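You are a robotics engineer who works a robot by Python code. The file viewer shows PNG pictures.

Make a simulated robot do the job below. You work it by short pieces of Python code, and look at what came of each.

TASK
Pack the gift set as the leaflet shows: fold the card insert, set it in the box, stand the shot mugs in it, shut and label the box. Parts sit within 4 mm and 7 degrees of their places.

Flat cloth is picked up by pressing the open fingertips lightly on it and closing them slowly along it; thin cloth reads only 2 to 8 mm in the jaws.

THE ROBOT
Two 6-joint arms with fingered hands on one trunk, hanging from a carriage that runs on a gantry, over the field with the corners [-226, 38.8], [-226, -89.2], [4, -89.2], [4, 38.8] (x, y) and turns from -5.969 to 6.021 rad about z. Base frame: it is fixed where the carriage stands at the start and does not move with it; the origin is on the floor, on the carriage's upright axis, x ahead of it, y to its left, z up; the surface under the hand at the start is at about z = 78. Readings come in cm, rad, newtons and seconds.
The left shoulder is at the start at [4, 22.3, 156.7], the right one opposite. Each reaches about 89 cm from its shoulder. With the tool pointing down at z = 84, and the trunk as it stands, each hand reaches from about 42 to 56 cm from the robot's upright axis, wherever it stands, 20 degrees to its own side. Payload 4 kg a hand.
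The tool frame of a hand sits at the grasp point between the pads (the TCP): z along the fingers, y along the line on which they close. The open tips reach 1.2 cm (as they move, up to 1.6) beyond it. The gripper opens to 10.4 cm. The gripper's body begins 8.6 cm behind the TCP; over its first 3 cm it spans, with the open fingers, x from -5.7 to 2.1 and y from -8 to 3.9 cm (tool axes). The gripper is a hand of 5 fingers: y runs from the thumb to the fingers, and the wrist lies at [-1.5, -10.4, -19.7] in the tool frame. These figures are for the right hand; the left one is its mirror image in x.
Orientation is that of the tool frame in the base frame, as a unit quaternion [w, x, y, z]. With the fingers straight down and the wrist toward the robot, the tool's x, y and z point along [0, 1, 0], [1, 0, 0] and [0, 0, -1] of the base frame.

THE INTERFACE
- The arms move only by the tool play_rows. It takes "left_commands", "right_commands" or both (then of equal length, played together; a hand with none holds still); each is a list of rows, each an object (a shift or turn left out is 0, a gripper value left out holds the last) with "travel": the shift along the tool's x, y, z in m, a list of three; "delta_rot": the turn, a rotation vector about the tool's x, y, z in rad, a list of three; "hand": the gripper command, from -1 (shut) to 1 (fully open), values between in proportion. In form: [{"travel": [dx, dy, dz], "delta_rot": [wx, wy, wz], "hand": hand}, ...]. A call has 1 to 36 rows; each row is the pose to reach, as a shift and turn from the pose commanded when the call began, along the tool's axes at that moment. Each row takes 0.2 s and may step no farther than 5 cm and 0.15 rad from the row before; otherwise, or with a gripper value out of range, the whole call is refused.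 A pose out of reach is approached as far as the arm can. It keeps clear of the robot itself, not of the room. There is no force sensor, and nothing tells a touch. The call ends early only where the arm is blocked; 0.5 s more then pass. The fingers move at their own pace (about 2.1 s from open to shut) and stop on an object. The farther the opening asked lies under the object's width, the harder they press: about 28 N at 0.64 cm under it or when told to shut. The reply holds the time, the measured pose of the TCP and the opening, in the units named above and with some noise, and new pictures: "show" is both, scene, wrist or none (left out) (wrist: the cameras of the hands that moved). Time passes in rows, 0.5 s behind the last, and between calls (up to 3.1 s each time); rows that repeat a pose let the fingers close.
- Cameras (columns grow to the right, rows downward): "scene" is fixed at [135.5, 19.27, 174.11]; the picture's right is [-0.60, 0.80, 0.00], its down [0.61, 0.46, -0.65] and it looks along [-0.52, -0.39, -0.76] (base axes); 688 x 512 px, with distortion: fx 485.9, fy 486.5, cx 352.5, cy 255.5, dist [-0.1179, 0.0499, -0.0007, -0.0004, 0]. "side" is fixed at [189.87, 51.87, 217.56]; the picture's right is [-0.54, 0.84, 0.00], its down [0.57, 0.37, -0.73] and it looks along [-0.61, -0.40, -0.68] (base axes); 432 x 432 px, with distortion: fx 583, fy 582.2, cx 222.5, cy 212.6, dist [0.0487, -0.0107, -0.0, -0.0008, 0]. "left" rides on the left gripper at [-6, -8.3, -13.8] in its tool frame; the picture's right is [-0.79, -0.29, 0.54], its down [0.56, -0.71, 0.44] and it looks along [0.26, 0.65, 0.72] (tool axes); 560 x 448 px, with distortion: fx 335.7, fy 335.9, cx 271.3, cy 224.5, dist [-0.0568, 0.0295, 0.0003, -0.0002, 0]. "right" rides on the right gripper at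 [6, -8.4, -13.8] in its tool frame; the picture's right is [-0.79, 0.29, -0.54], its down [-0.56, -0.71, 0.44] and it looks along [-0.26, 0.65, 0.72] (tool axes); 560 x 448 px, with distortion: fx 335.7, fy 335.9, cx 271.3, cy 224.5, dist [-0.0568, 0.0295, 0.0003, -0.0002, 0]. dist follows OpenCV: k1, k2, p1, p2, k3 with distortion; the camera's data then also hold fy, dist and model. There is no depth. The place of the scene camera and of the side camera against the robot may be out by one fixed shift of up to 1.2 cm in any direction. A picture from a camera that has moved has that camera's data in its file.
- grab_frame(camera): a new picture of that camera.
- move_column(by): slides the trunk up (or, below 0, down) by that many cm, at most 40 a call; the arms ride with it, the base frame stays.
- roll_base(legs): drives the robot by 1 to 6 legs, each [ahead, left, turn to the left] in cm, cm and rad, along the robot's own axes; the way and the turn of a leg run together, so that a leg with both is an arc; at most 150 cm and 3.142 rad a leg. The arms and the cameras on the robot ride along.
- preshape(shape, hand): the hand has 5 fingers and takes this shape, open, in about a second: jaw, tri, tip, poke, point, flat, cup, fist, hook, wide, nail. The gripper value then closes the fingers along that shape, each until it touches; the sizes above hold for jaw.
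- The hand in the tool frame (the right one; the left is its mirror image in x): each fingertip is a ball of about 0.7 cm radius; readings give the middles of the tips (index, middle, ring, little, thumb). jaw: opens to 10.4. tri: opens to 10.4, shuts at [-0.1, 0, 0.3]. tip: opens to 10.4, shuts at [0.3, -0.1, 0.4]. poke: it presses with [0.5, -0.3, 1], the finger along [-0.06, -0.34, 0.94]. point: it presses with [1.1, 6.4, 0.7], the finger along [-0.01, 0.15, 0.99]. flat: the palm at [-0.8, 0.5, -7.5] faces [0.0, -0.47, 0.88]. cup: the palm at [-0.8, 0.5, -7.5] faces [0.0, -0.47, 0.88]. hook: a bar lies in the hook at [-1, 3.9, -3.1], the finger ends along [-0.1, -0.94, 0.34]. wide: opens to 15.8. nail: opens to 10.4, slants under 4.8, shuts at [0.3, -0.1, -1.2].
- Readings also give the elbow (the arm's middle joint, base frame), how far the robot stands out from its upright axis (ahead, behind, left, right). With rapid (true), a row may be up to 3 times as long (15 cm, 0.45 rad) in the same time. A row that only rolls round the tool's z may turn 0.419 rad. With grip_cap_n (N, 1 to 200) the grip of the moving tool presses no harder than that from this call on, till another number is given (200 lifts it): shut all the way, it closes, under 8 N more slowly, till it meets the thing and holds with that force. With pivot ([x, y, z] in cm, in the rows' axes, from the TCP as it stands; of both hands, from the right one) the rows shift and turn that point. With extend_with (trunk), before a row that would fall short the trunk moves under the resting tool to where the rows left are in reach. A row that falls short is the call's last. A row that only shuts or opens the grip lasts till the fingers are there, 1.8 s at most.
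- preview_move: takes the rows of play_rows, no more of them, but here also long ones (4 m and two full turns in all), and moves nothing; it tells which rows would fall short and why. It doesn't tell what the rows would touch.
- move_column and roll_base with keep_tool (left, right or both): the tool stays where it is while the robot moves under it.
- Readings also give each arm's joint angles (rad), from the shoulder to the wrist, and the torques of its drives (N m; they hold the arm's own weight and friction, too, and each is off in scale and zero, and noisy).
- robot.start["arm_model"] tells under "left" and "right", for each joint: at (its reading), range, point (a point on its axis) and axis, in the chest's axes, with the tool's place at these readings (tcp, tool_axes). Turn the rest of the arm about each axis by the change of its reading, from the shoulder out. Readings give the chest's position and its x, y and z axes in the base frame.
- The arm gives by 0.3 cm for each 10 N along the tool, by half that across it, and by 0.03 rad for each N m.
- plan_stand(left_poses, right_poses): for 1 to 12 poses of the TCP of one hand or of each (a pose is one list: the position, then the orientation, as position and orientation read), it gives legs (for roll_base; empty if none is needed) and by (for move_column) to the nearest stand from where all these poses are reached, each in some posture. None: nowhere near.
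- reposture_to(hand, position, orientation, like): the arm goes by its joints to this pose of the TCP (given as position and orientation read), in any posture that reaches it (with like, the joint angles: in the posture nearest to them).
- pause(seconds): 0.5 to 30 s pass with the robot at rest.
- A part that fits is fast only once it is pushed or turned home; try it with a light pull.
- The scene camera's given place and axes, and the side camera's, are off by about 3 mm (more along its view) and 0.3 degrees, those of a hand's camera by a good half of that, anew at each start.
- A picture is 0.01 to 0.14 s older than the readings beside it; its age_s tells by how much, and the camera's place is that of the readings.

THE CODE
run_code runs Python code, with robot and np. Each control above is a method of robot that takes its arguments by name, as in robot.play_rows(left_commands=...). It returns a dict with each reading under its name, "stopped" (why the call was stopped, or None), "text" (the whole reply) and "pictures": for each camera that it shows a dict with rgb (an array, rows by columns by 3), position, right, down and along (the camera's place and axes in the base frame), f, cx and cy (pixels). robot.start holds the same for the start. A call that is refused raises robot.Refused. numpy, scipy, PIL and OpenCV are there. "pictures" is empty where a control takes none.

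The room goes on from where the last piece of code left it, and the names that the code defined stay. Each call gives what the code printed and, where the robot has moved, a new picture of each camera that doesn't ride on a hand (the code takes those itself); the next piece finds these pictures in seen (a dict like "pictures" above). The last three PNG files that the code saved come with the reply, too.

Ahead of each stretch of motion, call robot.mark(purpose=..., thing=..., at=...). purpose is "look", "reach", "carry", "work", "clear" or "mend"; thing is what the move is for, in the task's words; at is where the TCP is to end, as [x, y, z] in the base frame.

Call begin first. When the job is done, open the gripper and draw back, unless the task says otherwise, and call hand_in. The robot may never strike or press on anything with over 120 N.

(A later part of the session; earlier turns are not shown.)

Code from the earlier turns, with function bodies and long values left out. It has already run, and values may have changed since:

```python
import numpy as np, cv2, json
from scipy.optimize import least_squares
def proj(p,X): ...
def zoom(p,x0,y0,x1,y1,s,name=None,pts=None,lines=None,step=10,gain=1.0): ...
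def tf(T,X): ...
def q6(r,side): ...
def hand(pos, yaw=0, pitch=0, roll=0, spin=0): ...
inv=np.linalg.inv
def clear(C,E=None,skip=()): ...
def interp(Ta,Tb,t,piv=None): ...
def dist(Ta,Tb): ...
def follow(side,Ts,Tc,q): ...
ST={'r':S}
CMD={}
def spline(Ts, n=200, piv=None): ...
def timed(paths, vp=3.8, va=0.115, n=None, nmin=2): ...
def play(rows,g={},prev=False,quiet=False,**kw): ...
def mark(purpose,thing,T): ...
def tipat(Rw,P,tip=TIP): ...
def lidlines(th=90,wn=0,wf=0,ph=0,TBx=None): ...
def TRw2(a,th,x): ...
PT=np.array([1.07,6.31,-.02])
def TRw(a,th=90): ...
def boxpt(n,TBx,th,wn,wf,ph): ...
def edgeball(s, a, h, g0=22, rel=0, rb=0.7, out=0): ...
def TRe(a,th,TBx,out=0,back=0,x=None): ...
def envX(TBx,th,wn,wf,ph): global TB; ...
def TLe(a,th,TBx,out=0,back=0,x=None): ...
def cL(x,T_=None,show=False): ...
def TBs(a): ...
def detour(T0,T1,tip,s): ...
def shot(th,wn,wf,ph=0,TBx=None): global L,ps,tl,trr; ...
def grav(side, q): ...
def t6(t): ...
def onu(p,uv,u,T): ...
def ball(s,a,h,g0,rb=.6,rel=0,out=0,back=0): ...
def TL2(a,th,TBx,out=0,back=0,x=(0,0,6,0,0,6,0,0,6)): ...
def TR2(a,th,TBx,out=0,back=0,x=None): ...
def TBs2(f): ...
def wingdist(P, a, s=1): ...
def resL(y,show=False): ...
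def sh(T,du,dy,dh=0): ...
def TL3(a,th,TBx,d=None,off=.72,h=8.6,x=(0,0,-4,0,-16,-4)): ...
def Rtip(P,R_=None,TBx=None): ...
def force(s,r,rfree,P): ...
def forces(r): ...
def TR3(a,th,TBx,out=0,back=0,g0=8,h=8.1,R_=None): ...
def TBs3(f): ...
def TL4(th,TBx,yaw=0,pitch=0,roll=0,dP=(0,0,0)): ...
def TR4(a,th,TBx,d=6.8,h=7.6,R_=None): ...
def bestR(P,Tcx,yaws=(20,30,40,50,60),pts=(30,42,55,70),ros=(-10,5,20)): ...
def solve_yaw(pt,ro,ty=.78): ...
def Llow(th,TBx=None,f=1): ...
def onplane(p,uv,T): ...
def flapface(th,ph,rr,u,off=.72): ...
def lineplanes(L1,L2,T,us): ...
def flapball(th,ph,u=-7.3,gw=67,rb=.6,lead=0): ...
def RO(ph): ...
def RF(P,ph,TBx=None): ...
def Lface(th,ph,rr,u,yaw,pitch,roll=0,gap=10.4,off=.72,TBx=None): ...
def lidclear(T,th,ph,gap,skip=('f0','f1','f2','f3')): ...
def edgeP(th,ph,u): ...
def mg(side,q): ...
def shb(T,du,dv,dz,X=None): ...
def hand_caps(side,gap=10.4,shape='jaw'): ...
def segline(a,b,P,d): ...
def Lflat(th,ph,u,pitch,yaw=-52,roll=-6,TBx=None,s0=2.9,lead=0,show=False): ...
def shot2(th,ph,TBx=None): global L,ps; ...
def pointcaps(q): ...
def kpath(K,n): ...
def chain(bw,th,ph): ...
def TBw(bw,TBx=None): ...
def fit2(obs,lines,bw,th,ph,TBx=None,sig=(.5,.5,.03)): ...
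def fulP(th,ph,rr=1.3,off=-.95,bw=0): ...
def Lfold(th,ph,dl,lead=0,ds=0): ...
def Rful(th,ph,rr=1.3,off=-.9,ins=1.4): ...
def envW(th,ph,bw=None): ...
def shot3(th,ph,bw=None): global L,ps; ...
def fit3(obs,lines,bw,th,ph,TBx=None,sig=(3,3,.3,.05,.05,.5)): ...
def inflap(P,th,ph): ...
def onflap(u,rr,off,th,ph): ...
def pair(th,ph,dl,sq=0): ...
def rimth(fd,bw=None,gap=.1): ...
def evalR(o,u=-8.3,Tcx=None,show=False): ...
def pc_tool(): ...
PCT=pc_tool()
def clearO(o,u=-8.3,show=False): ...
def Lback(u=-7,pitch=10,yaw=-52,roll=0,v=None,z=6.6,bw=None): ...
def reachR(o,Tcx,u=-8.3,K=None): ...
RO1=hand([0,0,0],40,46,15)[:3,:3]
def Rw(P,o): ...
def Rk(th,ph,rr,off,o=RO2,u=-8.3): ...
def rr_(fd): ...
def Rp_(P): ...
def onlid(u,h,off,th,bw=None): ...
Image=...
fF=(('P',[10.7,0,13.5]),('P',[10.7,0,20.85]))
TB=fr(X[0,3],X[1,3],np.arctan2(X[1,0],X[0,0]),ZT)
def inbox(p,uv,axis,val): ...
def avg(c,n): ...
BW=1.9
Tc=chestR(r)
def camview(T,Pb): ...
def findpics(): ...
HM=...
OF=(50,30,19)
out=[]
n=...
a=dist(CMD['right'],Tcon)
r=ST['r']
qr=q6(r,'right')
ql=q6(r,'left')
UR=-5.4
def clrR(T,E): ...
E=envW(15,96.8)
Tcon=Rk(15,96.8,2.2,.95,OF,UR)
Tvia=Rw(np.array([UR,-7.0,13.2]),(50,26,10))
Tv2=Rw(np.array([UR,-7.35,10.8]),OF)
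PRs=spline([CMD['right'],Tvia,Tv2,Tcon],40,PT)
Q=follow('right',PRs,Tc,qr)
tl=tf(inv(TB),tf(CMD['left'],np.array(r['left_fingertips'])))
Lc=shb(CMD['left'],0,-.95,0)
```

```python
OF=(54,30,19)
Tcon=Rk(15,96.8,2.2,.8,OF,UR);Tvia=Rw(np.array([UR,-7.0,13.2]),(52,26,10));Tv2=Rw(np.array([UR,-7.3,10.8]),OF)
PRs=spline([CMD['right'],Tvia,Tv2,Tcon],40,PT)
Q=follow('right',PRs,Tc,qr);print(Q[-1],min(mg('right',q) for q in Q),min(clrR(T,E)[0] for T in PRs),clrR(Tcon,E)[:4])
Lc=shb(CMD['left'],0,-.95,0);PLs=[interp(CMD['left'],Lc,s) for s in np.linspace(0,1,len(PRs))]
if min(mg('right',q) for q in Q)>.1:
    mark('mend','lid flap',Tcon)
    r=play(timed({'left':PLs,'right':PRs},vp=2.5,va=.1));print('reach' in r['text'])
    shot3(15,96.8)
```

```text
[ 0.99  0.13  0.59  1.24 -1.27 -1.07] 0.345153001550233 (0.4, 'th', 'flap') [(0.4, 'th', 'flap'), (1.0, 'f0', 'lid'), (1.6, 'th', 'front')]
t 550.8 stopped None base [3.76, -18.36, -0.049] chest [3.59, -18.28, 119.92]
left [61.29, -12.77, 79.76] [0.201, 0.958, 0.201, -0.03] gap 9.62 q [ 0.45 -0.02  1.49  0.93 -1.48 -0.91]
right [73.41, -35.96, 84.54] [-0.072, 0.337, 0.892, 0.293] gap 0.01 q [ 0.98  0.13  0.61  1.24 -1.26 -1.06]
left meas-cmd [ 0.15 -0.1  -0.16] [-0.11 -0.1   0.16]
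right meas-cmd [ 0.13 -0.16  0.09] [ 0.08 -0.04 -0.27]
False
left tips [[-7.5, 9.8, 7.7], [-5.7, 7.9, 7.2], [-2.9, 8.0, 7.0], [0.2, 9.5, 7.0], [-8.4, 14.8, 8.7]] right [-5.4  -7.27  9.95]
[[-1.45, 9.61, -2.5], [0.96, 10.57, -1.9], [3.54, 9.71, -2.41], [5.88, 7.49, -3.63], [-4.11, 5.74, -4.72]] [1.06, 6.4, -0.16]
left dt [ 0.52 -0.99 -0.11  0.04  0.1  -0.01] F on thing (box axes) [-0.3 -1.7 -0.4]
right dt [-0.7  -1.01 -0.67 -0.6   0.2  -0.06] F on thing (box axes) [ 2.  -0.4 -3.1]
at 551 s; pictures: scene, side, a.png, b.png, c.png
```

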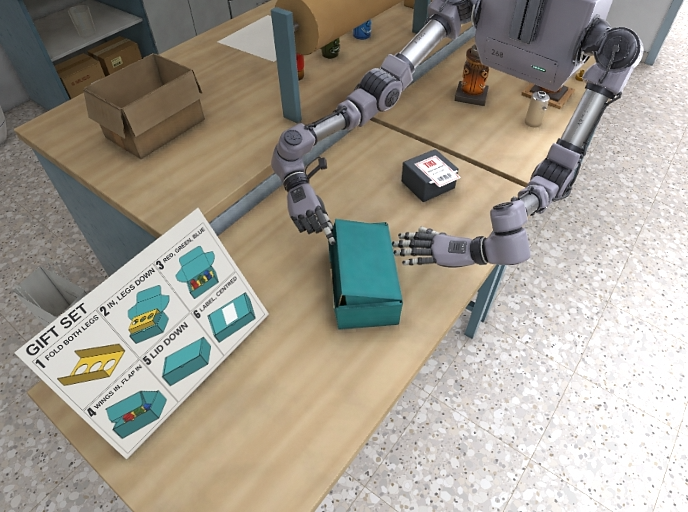

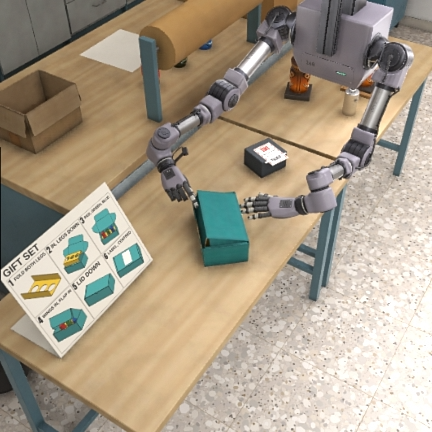

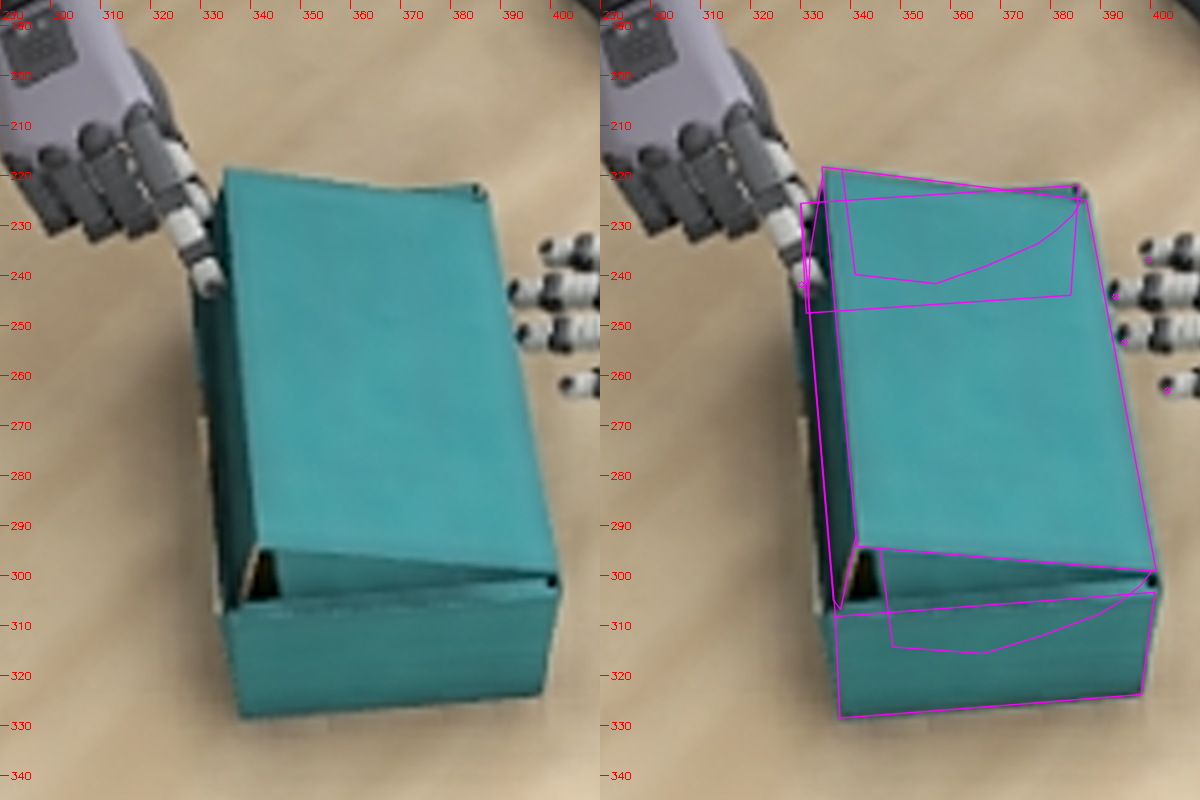

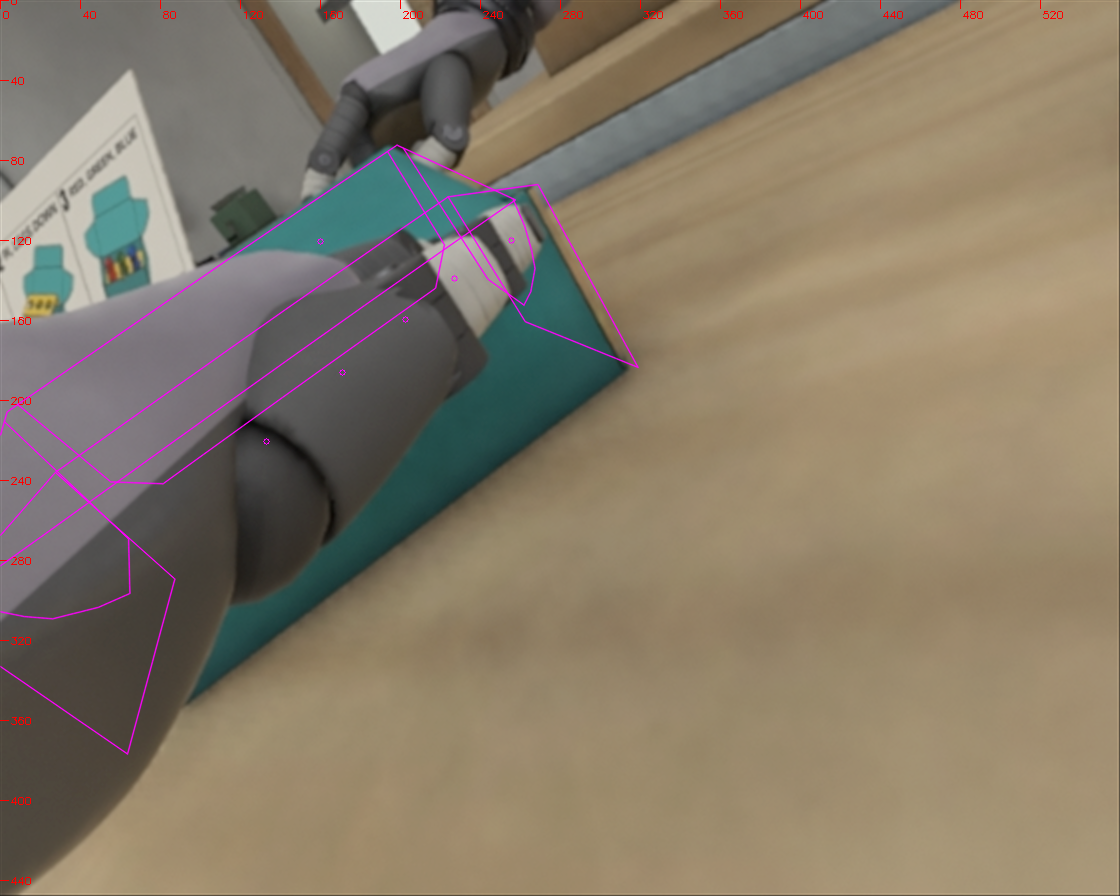

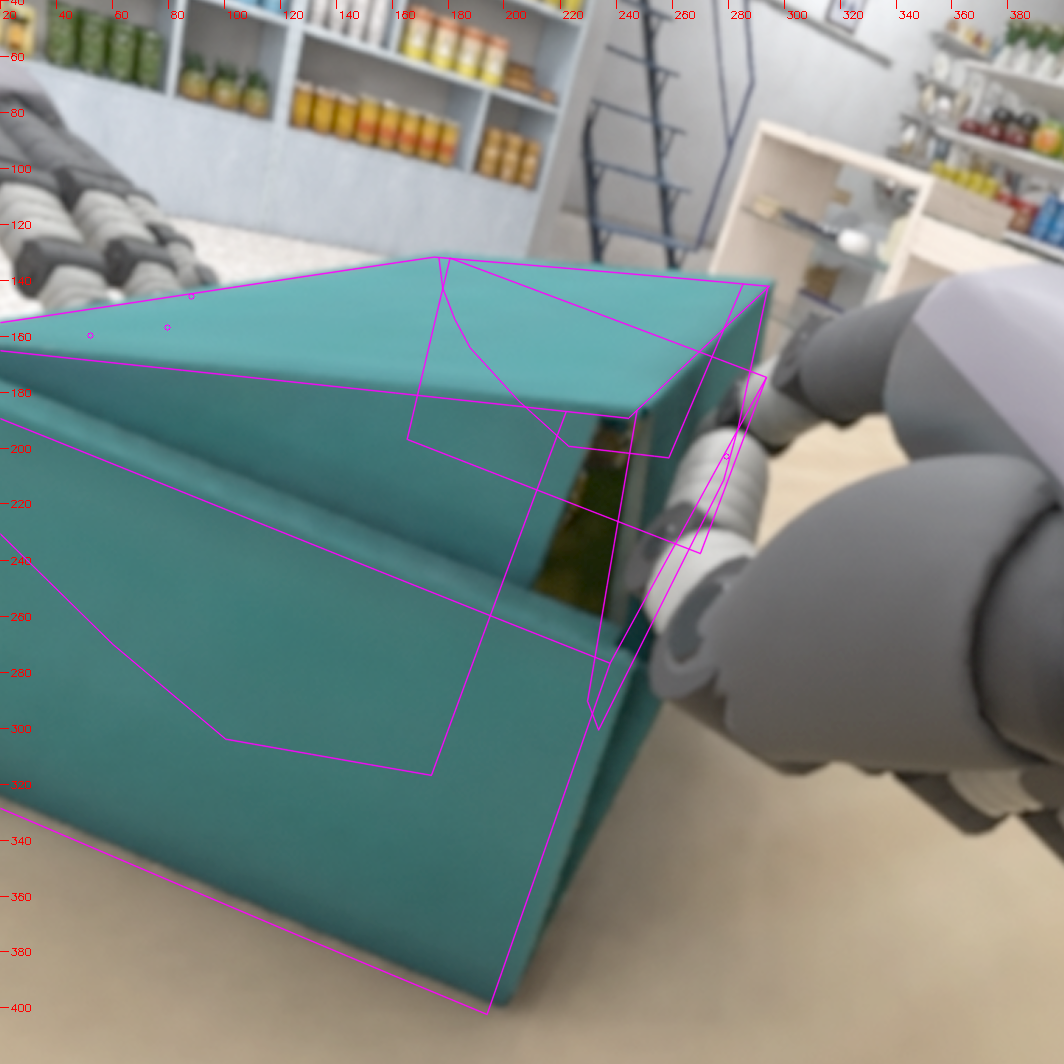

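```python
pR=avg('right',16);print(tf(inv(TB),np.array(pR['position'],float)))
Ld=[tf(TB,[[-10.9,-5.98+s,4.35],[10.9,-5.98+s,4.35],[10.9,0,4.35]]) for s in (0,-.9)]+lidlines(15,90,90,96.8,TBw(1.9))[1:4]
a=zoom(pR,195,175,275,285,9,None,step=10,gain=3);b=zoom(pR,195,175,275,285,9,None,lines=Ld,step=10,gain=3)
Image.fromarray(np.hstack([a,b])).save('a.png');print(ST['r']['right_fingertips'])
```

```text
[-25.15  -8.05  15.99]
[[1.06, 6.4, -0.16], [-0.95, -0.8, -5.7], [-2.64, -1.01, -6.25], [-4.24, -1.1, -6.73], [1.83, 3.12, -2.72]]
at 551 s; pictures: a.png
```

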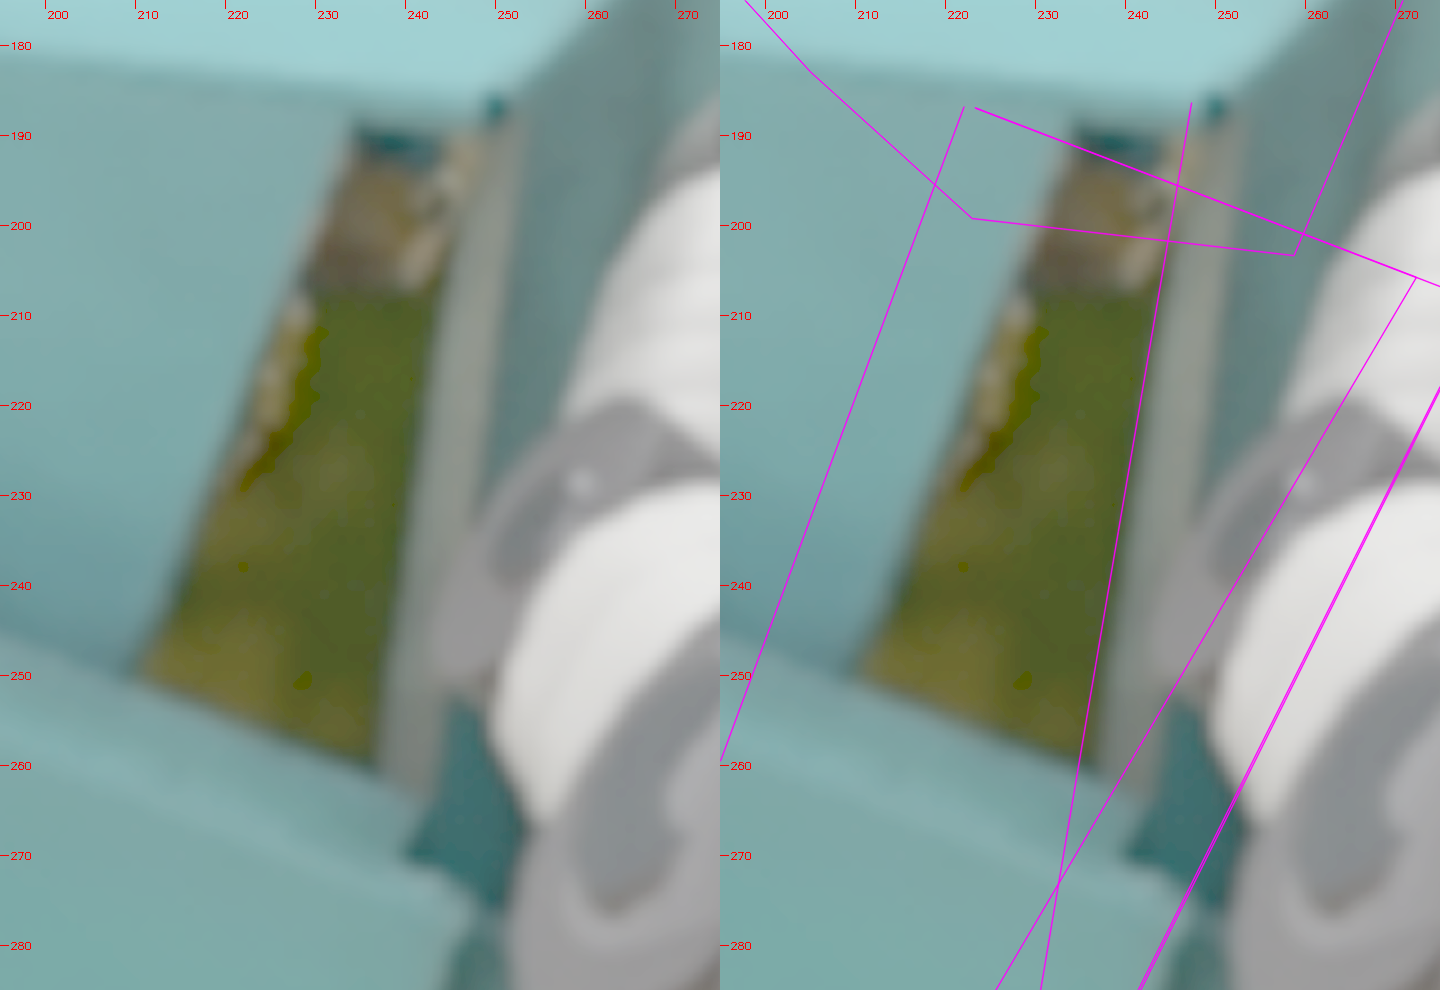

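```python
R0=CMD['right'].copy();L0=CMD['left'].copy()
KR=[(0.35,0),(0.7,.05),(0.95,.3),(1.1,.6),(1.2,.9)];KL_=[-.1,-.2,-.3,-.35,-.35]
PRs=[shb(R0,0,a,b) for a,b in KR];PLs=[shb(L0,0,a,0) for a in KL_]
print(follow('right',PRs,Tc,q6(ST['r'],'right'))[-1])
mark('mend','lid flap',PRs[-1])
r=play({'left':PLs,'right':PRs});print('reach' in r['text'])
shot3(17,105)
pS3=avg('scene',16);zoom(pS3,320,215,360,315,10,'b.png',step=10,gain=2.6)
```

```text
[ 0.89  0.12  0.81  1.21 -1.29 -0.95]
t 552.3 stopped None base [3.75, -18.36, -0.049] chest [3.57, -18.26, 119.92]
left [61.24, -12.88, 79.87] [0.207, 0.958, 0.197, -0.028] gap 9.62 q [ 0.45 -0.02  1.49  0.94 -1.47 -0.93]
right [72.59, -35.2, 85.5] [-0.07, 0.346, 0.888, 0.295] gap 0.01 q [ 0.87  0.13  0.83  1.21 -1.27 -0.93]
left meas-cmd [-0.13  0.05 -0.05] [-0.74 -0.54 -0.21]
right meas-cmd [ 0.11 -0.29  0.15] [ 0.27  0.01 -1.43]
False
left tips [[-7.6, 9.8, 8.0], [-5.7, 8.0, 7.3], [-3.1, 8.0, 7.2], [0.0, 9.5, 7.2], [-8.5, 14.9, 8.8]] right [-5.42 -6.03 10.87]
[[-1.45, 9.61, -2.5], [1.08, 10.41, -1.8], [3.54, 9.71, -2.41], [5.88, 7.49, -3.63], [-4.11, 5.74, -4.72]] [1.26, 6.43, 0.0]
left dt [ 1.69 -3.44  0.03  0.5   1.22  0.27] F on thing (box axes) [ -0.2 -10.6  -1. ]
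right dt [-3.33 -4.25 -1.71  0.1  -1.68 -0.25] F on thing (box axes) [ 0.8  7.  -3.5]
at 552 s; pictures: scene, side, a.png, c.png, b.png
```

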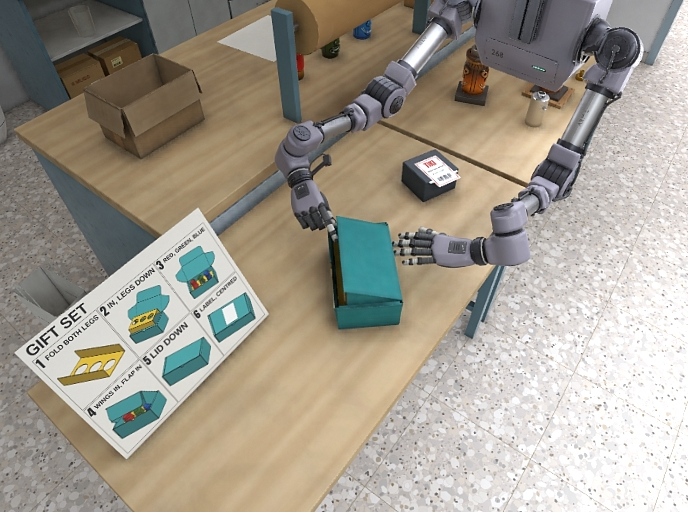

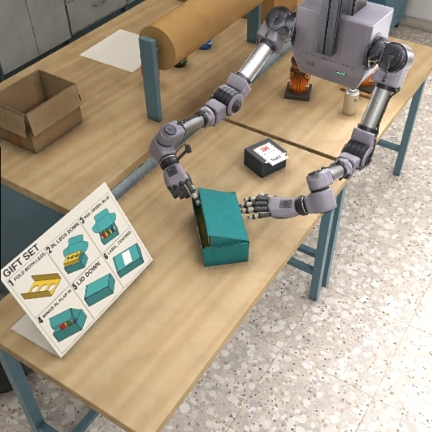

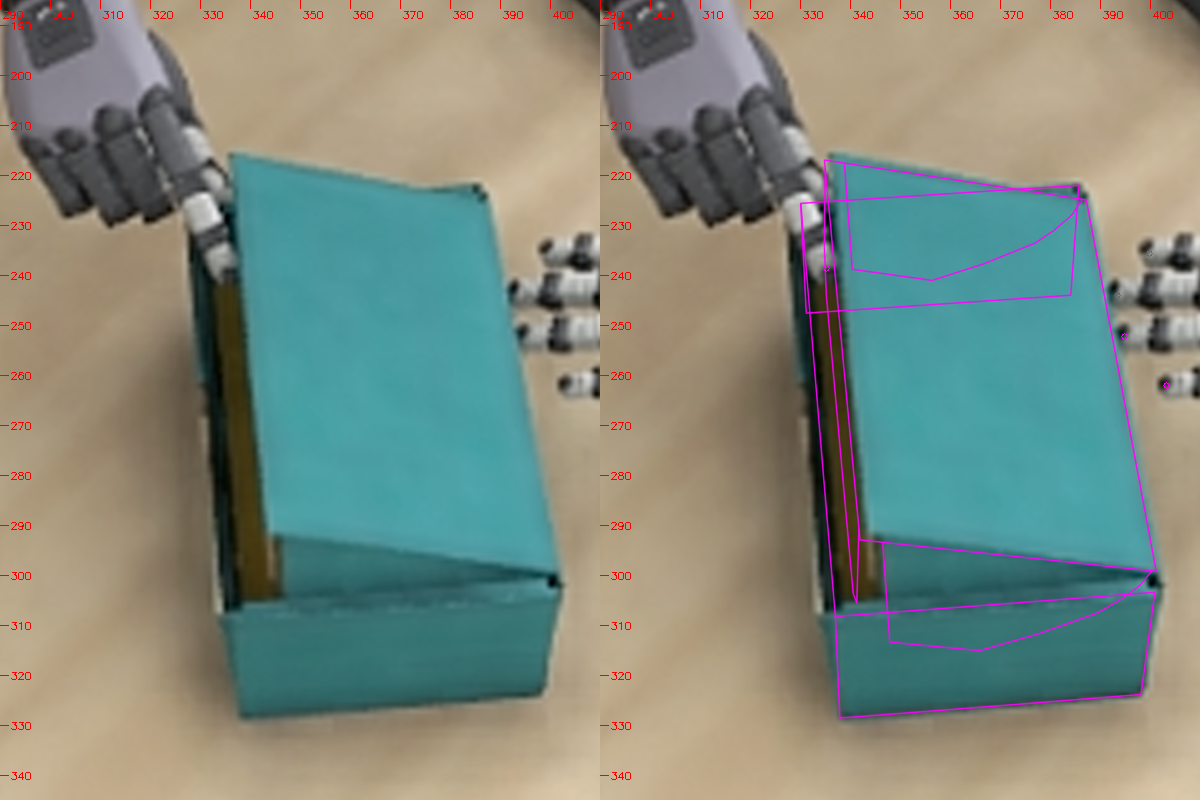

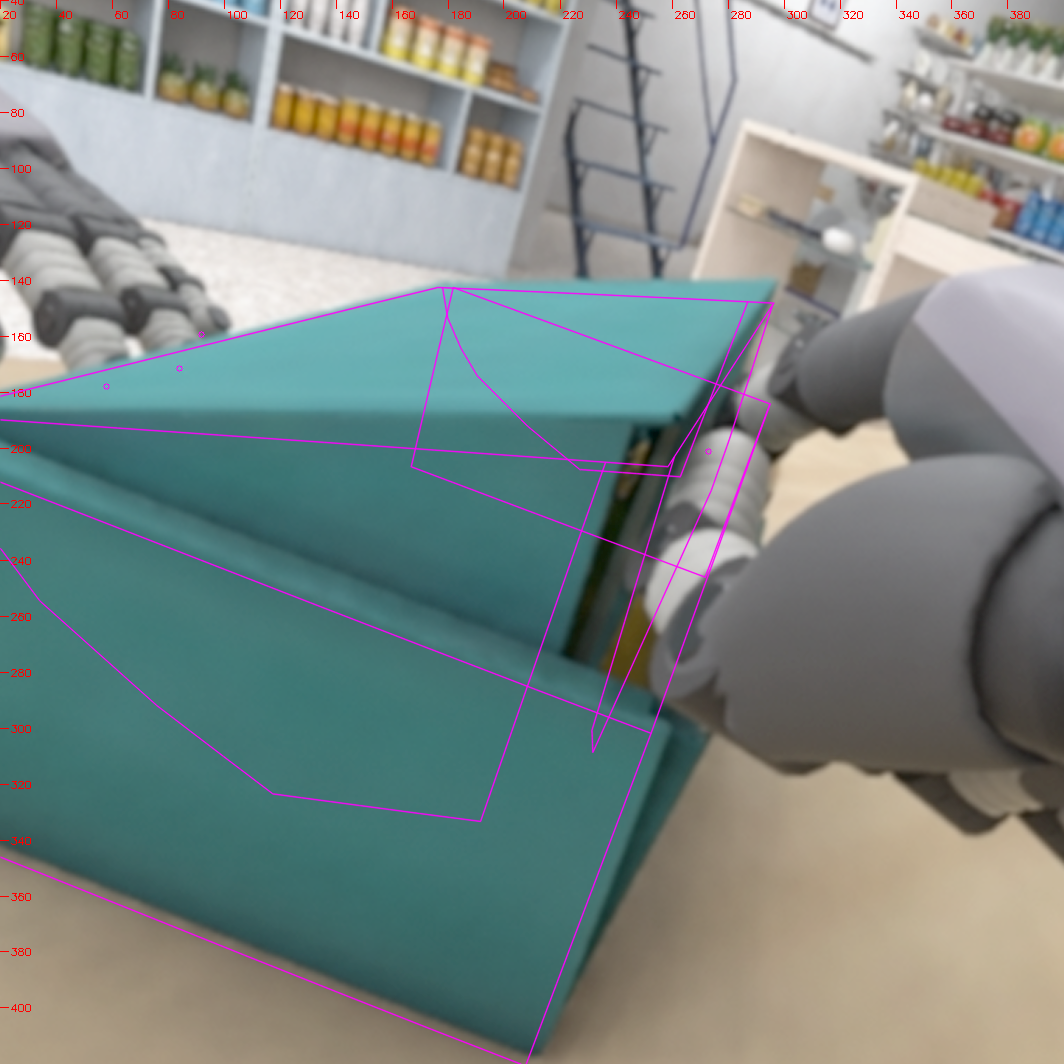

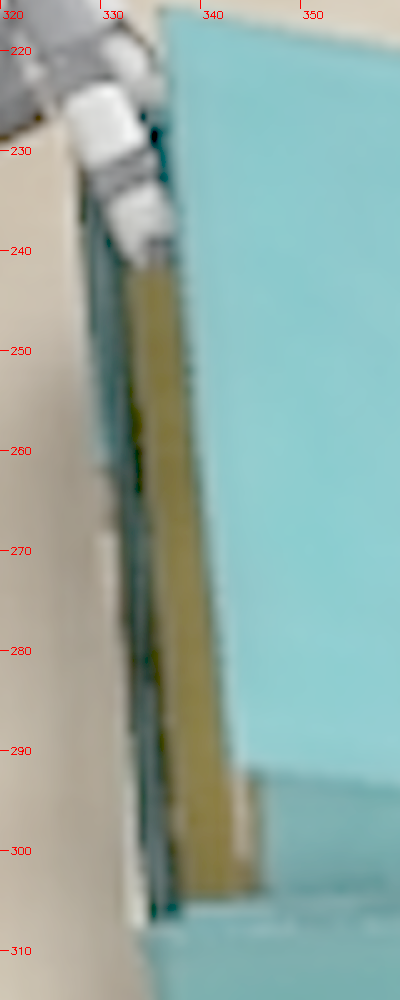

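```python
def deckedge(p,rows=range(246,303,4),x0=329,x1=343):
    im=p['f32'];out=[]
    for y in rows:
        a=im[y-1:y+2,x0:x1].mean(0);s=a[:,0]+a[:,1]*.0-a[:,2]*.5
        vs=np.array([inbox(p,(x,y),2,4.35) for x in range(x0,x1)])
        i=np.argmin(np.abs(vs[:,1]+6.0));hi=s[i:i+2].max();j=i
        while j>0 and s[j]>0.5*(hi+s[max(0,i-6):i].min()):j-=1
        lo=s[max(0,i-6):i].min();t=(0.5*(hi+lo)-s[j])/(s[j+1]-s[j]+1e-6);P=vs[j]*(1-t)+vs[j+1]*t;out.append(P[:2])
    return np.array(out)
print(deckedge(pS3).round(2).tolist())
print(pS3['f32'][[250,270,285,300],328:346,0].round().astype(int));print(pS3['f32'][[250,270,285,300],328:346,2].round().astype(int))
Ld=[tf(TB,[[-10.9,-5.98+s,4.35],[10.9,-5.98+s,4.35]]) for s in (0,-.5,-1)]
a=zoom(pS3,322,236,352,312,14,None,step=10,gain=2.6);b=zoom(pS3,322,236,352,312,14,None,lines=Ld,step=10,gain=2.6)
Image.fromarray(np.hstack([a,b])).save('a.png')
pR=avg('right',10);zoom(pR,190,170,300,320,7,'b.png',step=10,gain=2.6)
zoom(pS3,325,280,365,335,16,'c.png',step=5,gain=1.6)
```

```text
[[-8.98, -6.5], [-7.66, -6.52], [-6.35, -6.56], [-5.06, -6.48], [-3.79, -6.48], [-2.53, -6.44], [-1.29, -6.45], [-0.07, -6.48], [1.13, -6.45], [2.32, -6.45], [3.49, -6.49], [4.65, -6.44], [5.8, -6.46], [6.92, -6.53], [8.04, -6.44]]
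[[108  48  16  10   9  12  38  40  42  41  29  34  65  60  57  58  58  57]
 [ 79  78  98  98  26   6  13  22  42  45  50  49  37  47  71  59  58  58]
 [ 92  94  94  89  85  21   8  14  11  40  45  50  52  47  39  72  68  61]
 [ 96  94  91  86  86 109  36  19  19   4  26  42  45  48  49  56  78  62]]
[[ 92  51  29  22  14   5  16   8   7  10  17  56 121 134 137 139 142 142]
 [ 51  50  69  76  18  10  18  15  18  10  10  13  24  74 133 137 141 144]
 [ 63  65  64  61  65  16  12  17   2  16  10   9  10  16  41 119 145 147]
 [ 66  65  63  60  64  95  35  28  27   2   8  11   8   9   8  16  43  39]]
at 552 s; pictures: a.png, b.png, c.png
```

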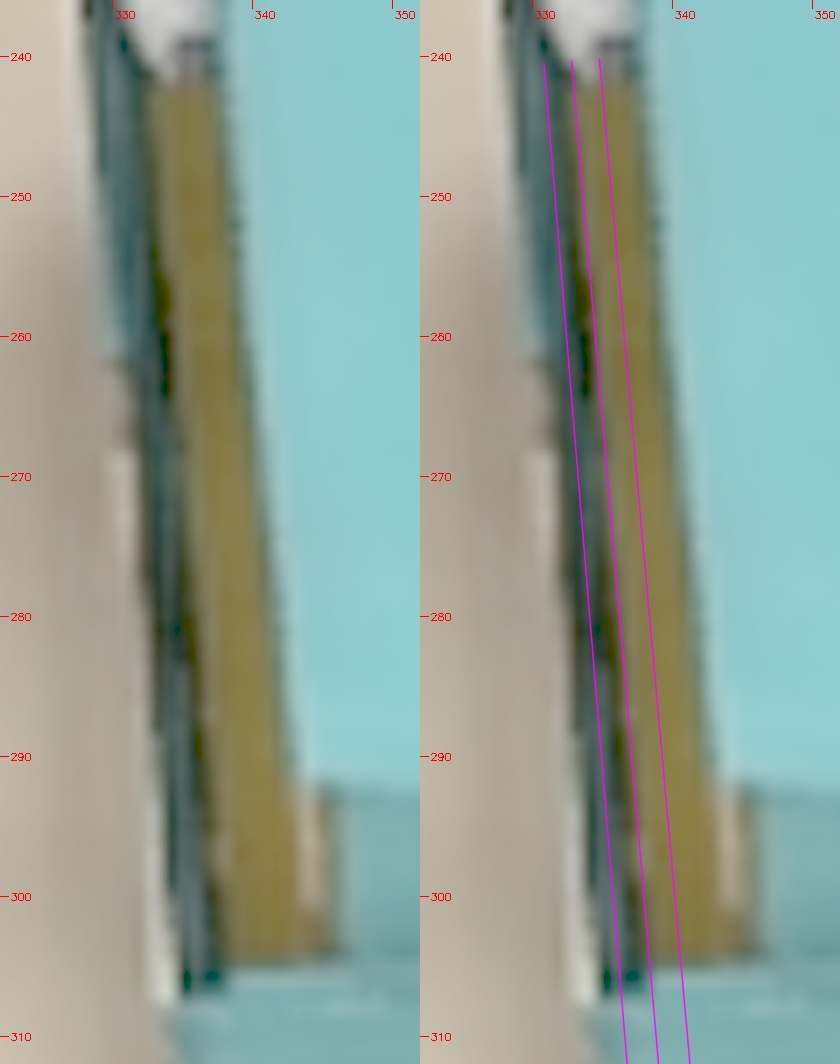

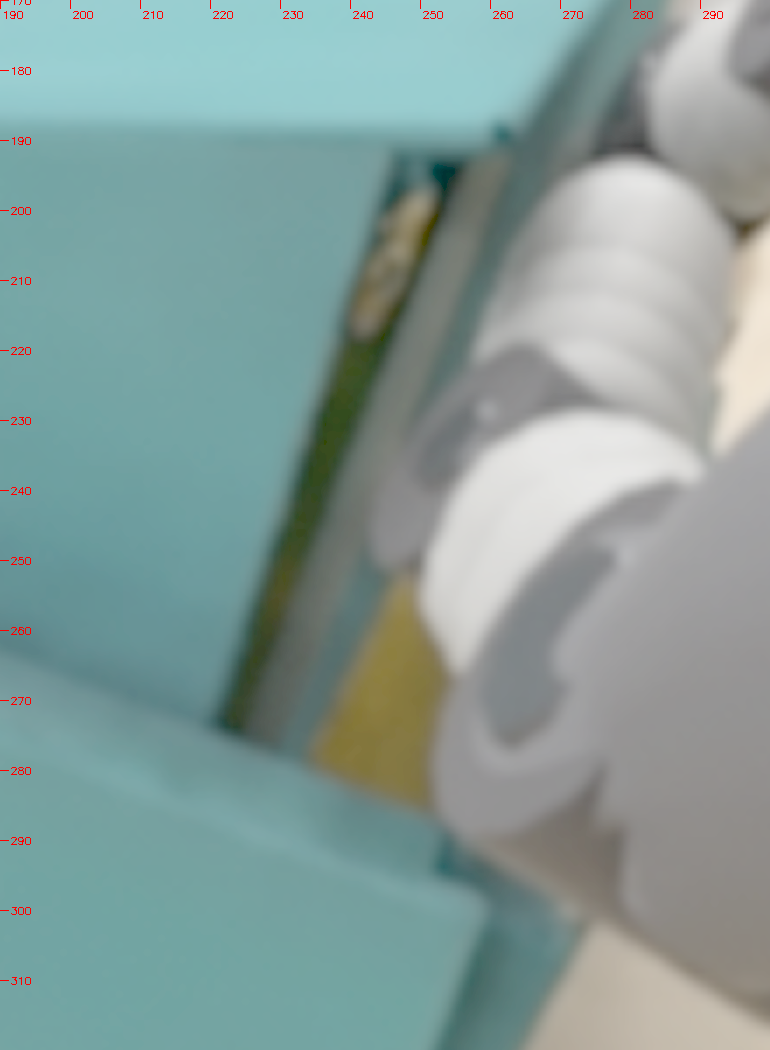

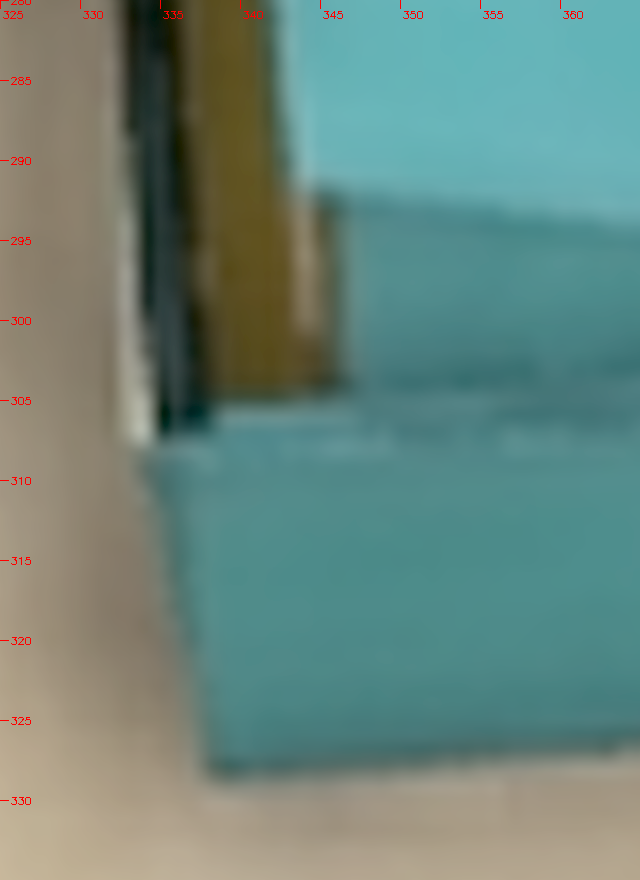

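```python
def quickfit(pS_,far,near,flap=(),bw=None,th=17,ph=100):
    # scene only: lid far corner, near corner, points on the flap's far side edge
    bw=BW if bw is None else bw
    def res(x):
        T=TBw(x[0]);o=[proj(pS_,boxpt(('L',[11.28,0,13.5]),T,x[1],90,90,x[2]))-far,proj(pS_,boxpt(('L',[-11.28,0,13.5]),T,x[1],90,90,x[2]))-near,[(x[0]-bw)/3,(x[2]-ph)/50]]
        for uv in flap:
            U=proj(pS_,np.array([boxpt(n,T,x[1],90,90,x[2]) for n in fF]));t=U[1]-U[0];t/=np.linalg.norm(t);w=np.array(uv)-U[0];o.append([t[0]*w[1]-t[1]*w[0]])
        return np.concatenate(o)
    f=least_squares(res,[bw,th,ph]);print(f.x.round(1),f.fun.round(1),[c.round(2) for c in chain(*f.x)]);return f.x
quickfit(pS3,(343.4,291.8),(336.2,215.8),[(344.1,296),(344.3,300)])
R0=CMD['right'].copy();L0=CMD['left'].copy()
PRs=[shb(R0,0,a,b) for a,b in[(-.3,0),(-.7,0),(-1.1,0),(-1.45,.1)]];PLs=[shb(L0,0,a,0) for a in(.05,.12,.2,.25)]
print(follow('right',PRs,Tc,q6(ST['r'],'right'))[-1])
mark('mend','lid flap',PRs[-1])
r=play({'left':PLs,'right':PRs});print('reach' in r['text'])
shot3(19,98)
pS4=avg('scene',16);pR4=avg('right',16)
Image.fromarray(np.hstack([zoom(pS4,320,215,360,315,10,None,step=10,gain=2.6),zoom(pR4,190,170,290,313,7,None,step=10,gain=2.8)[:1000]])).save('b.png')
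```

```text
[  3.2  18.7 111.8] [-0.  -0.1 -0.1 -0.   0.4  0.2 -0.2  0.1] [array([7.37, 8.26]), array([-5.42, 12.58]), array([-5.02,  5.24])]
[ 0.98  0.14  0.64  1.23 -1.28 -1.04]
t 553.6 stopped None base [3.76, -18.36, -0.049] chest [3.57, -18.25, 119.91]
left [61.26, -12.94, 79.92] [0.2, 0.958, 0.201, -0.03] gap 9.62 q [ 0.45 -0.02  1.49  0.93 -1.48 -0.91]
right [73.59, -36.28, 85.53] [-0.072, 0.337, 0.892, 0.294] gap 9.6 q [ 0.97  0.14  0.65  1.23 -1.28 -1.03]
left meas-cmd [ 0.06 -0.2   0.  ] [-0.   -0.07  0.16]
right meas-cmd [ 0.14 -0.3   0.08] [ 0.18 -0.08 -0.28]
False
left tips [[-7.6, 9.7, 7.9], [-5.8, 7.7, 7.6], [-3.0, 7.8, 7.1], [0.0, 9.4, 7.1], [-8.5, 14.7, 8.9]] right [-5.7  -7.4  10.53]
[[-1.45, 9.61, -2.5], [1.01, 10.78, -2.08], [3.57, 9.69, -2.34], [5.88, 7.49, -3.63], [-4.11, 5.74, -4.72]] [1.18, 6.01, 0.17]
left dt [ 1.06 -1.52 -0.23  0.05  0.15  0.08] F on thing (box axes) [-0.4 -3.1 -0.9]
right dt [ 1.01  0.28 -0.34 -0.63  0.21 -0.03] F on thing (box axes) [-0.4 -1.5 -1.5]
at 554 s; pictures: scene, side, a.png, c.png, b.png
```

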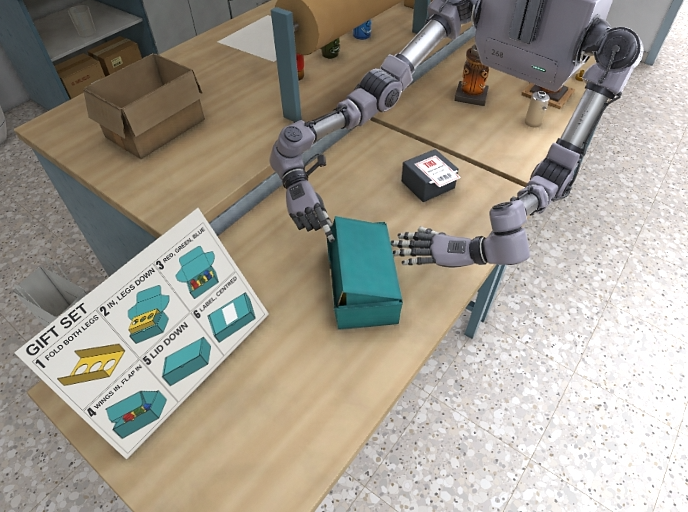

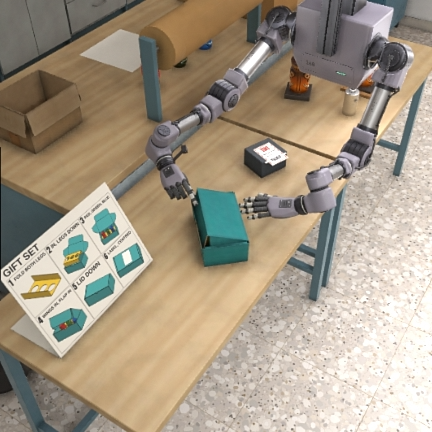

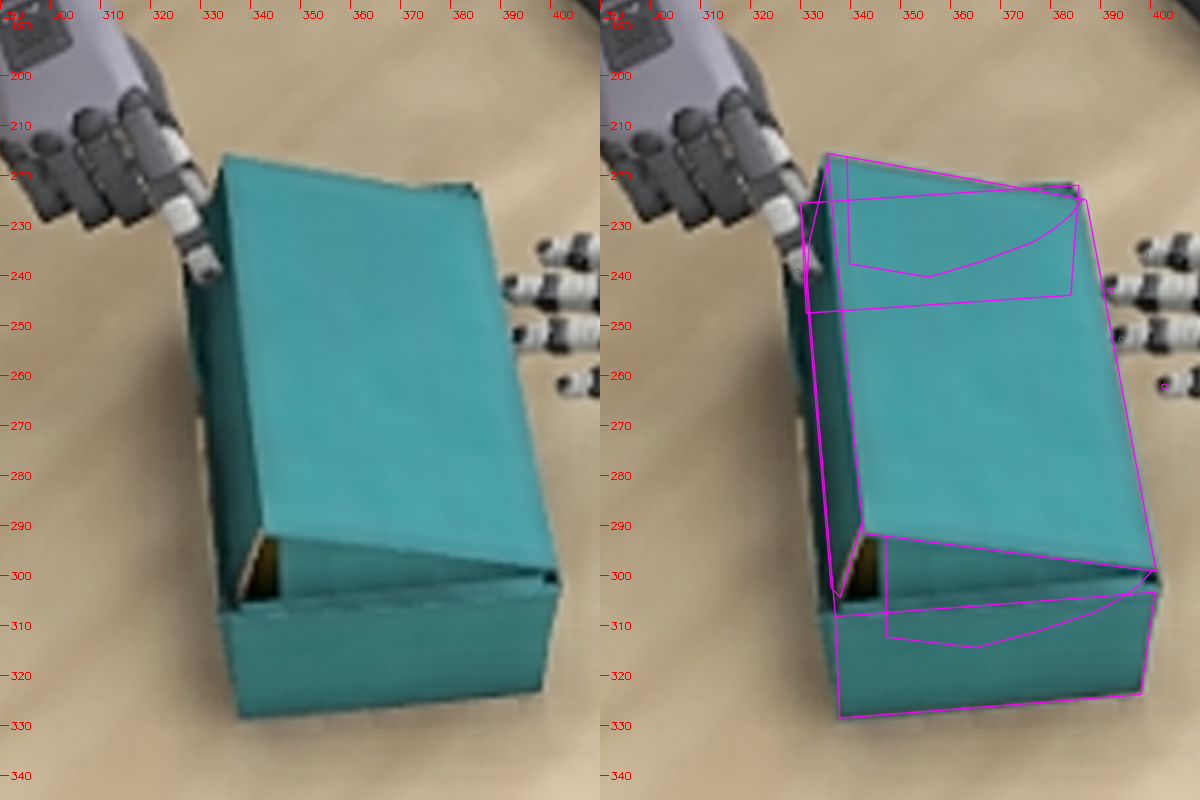

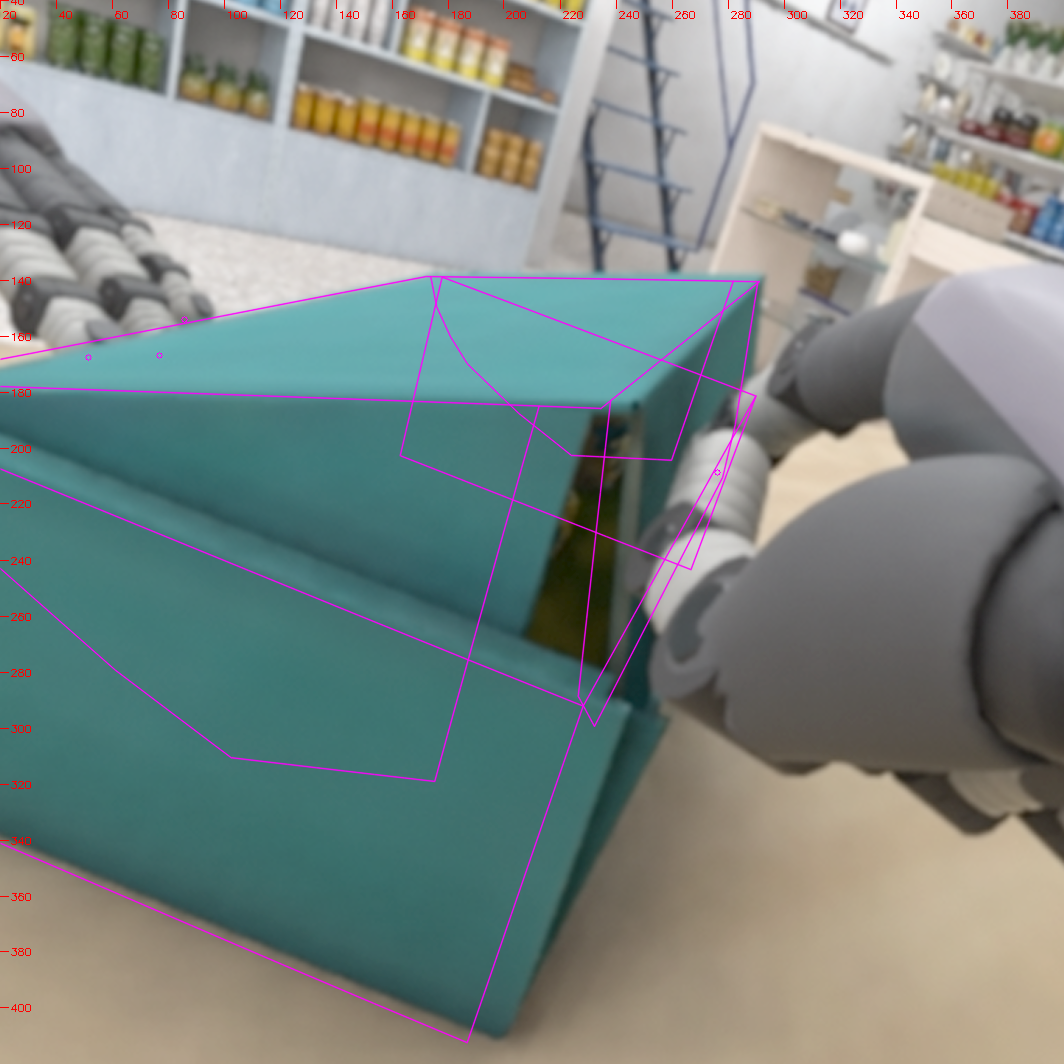

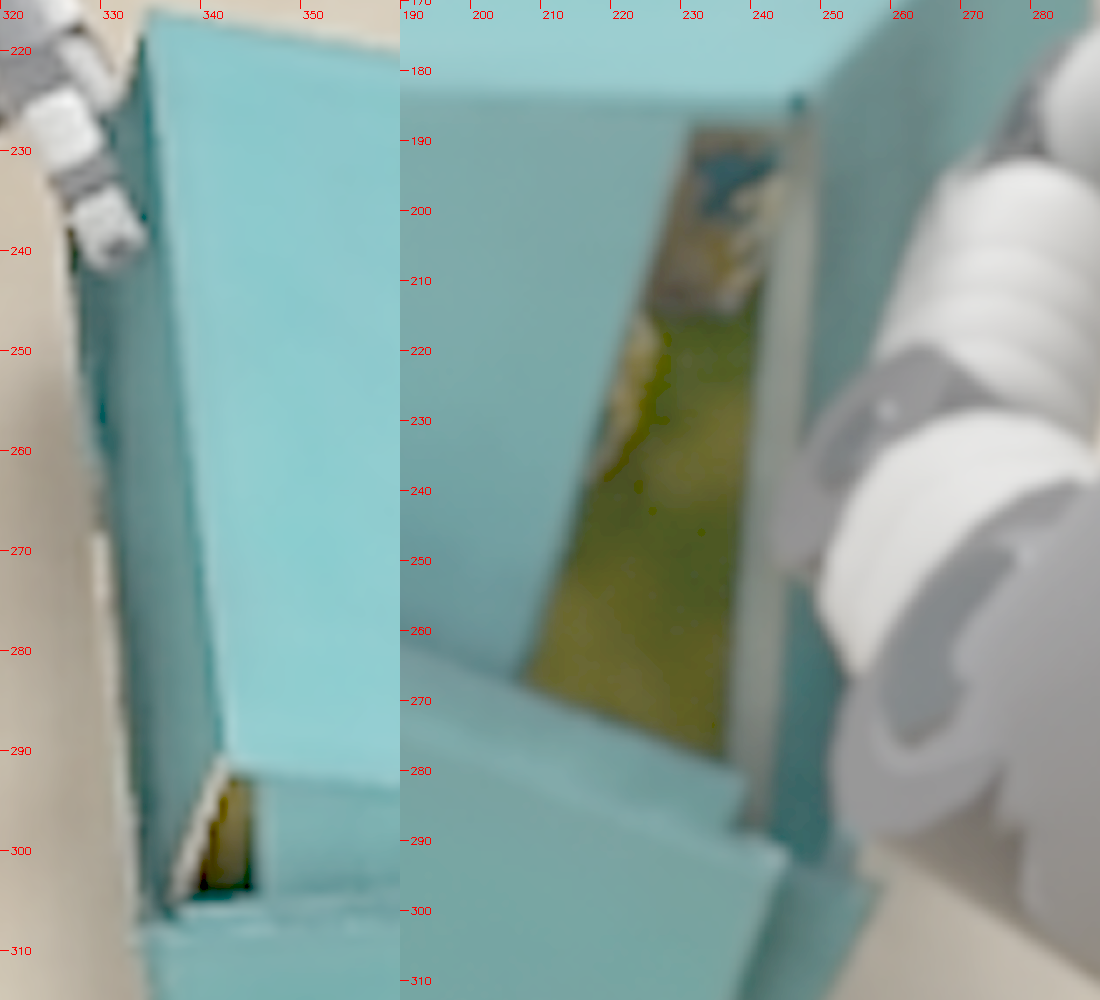

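```python
a=zoom(pS4,325,280,365,335,14,None,step=5,gain=1.6);b=zoom(pS4,375,280,415,335,14,None,step=5,gain=1.6)
Image.fromarray(np.hstack([a,b])).save('a.png')
zoom(pS4,320,208,400,240,14,'b.png',step=5,gain=1.6)
zoom(pR4,0,120,320,430,3.4,'c.png',step=20,gain=1.6)
```

```text
at 554 s; pictures: a.png, b.png, c.png
```

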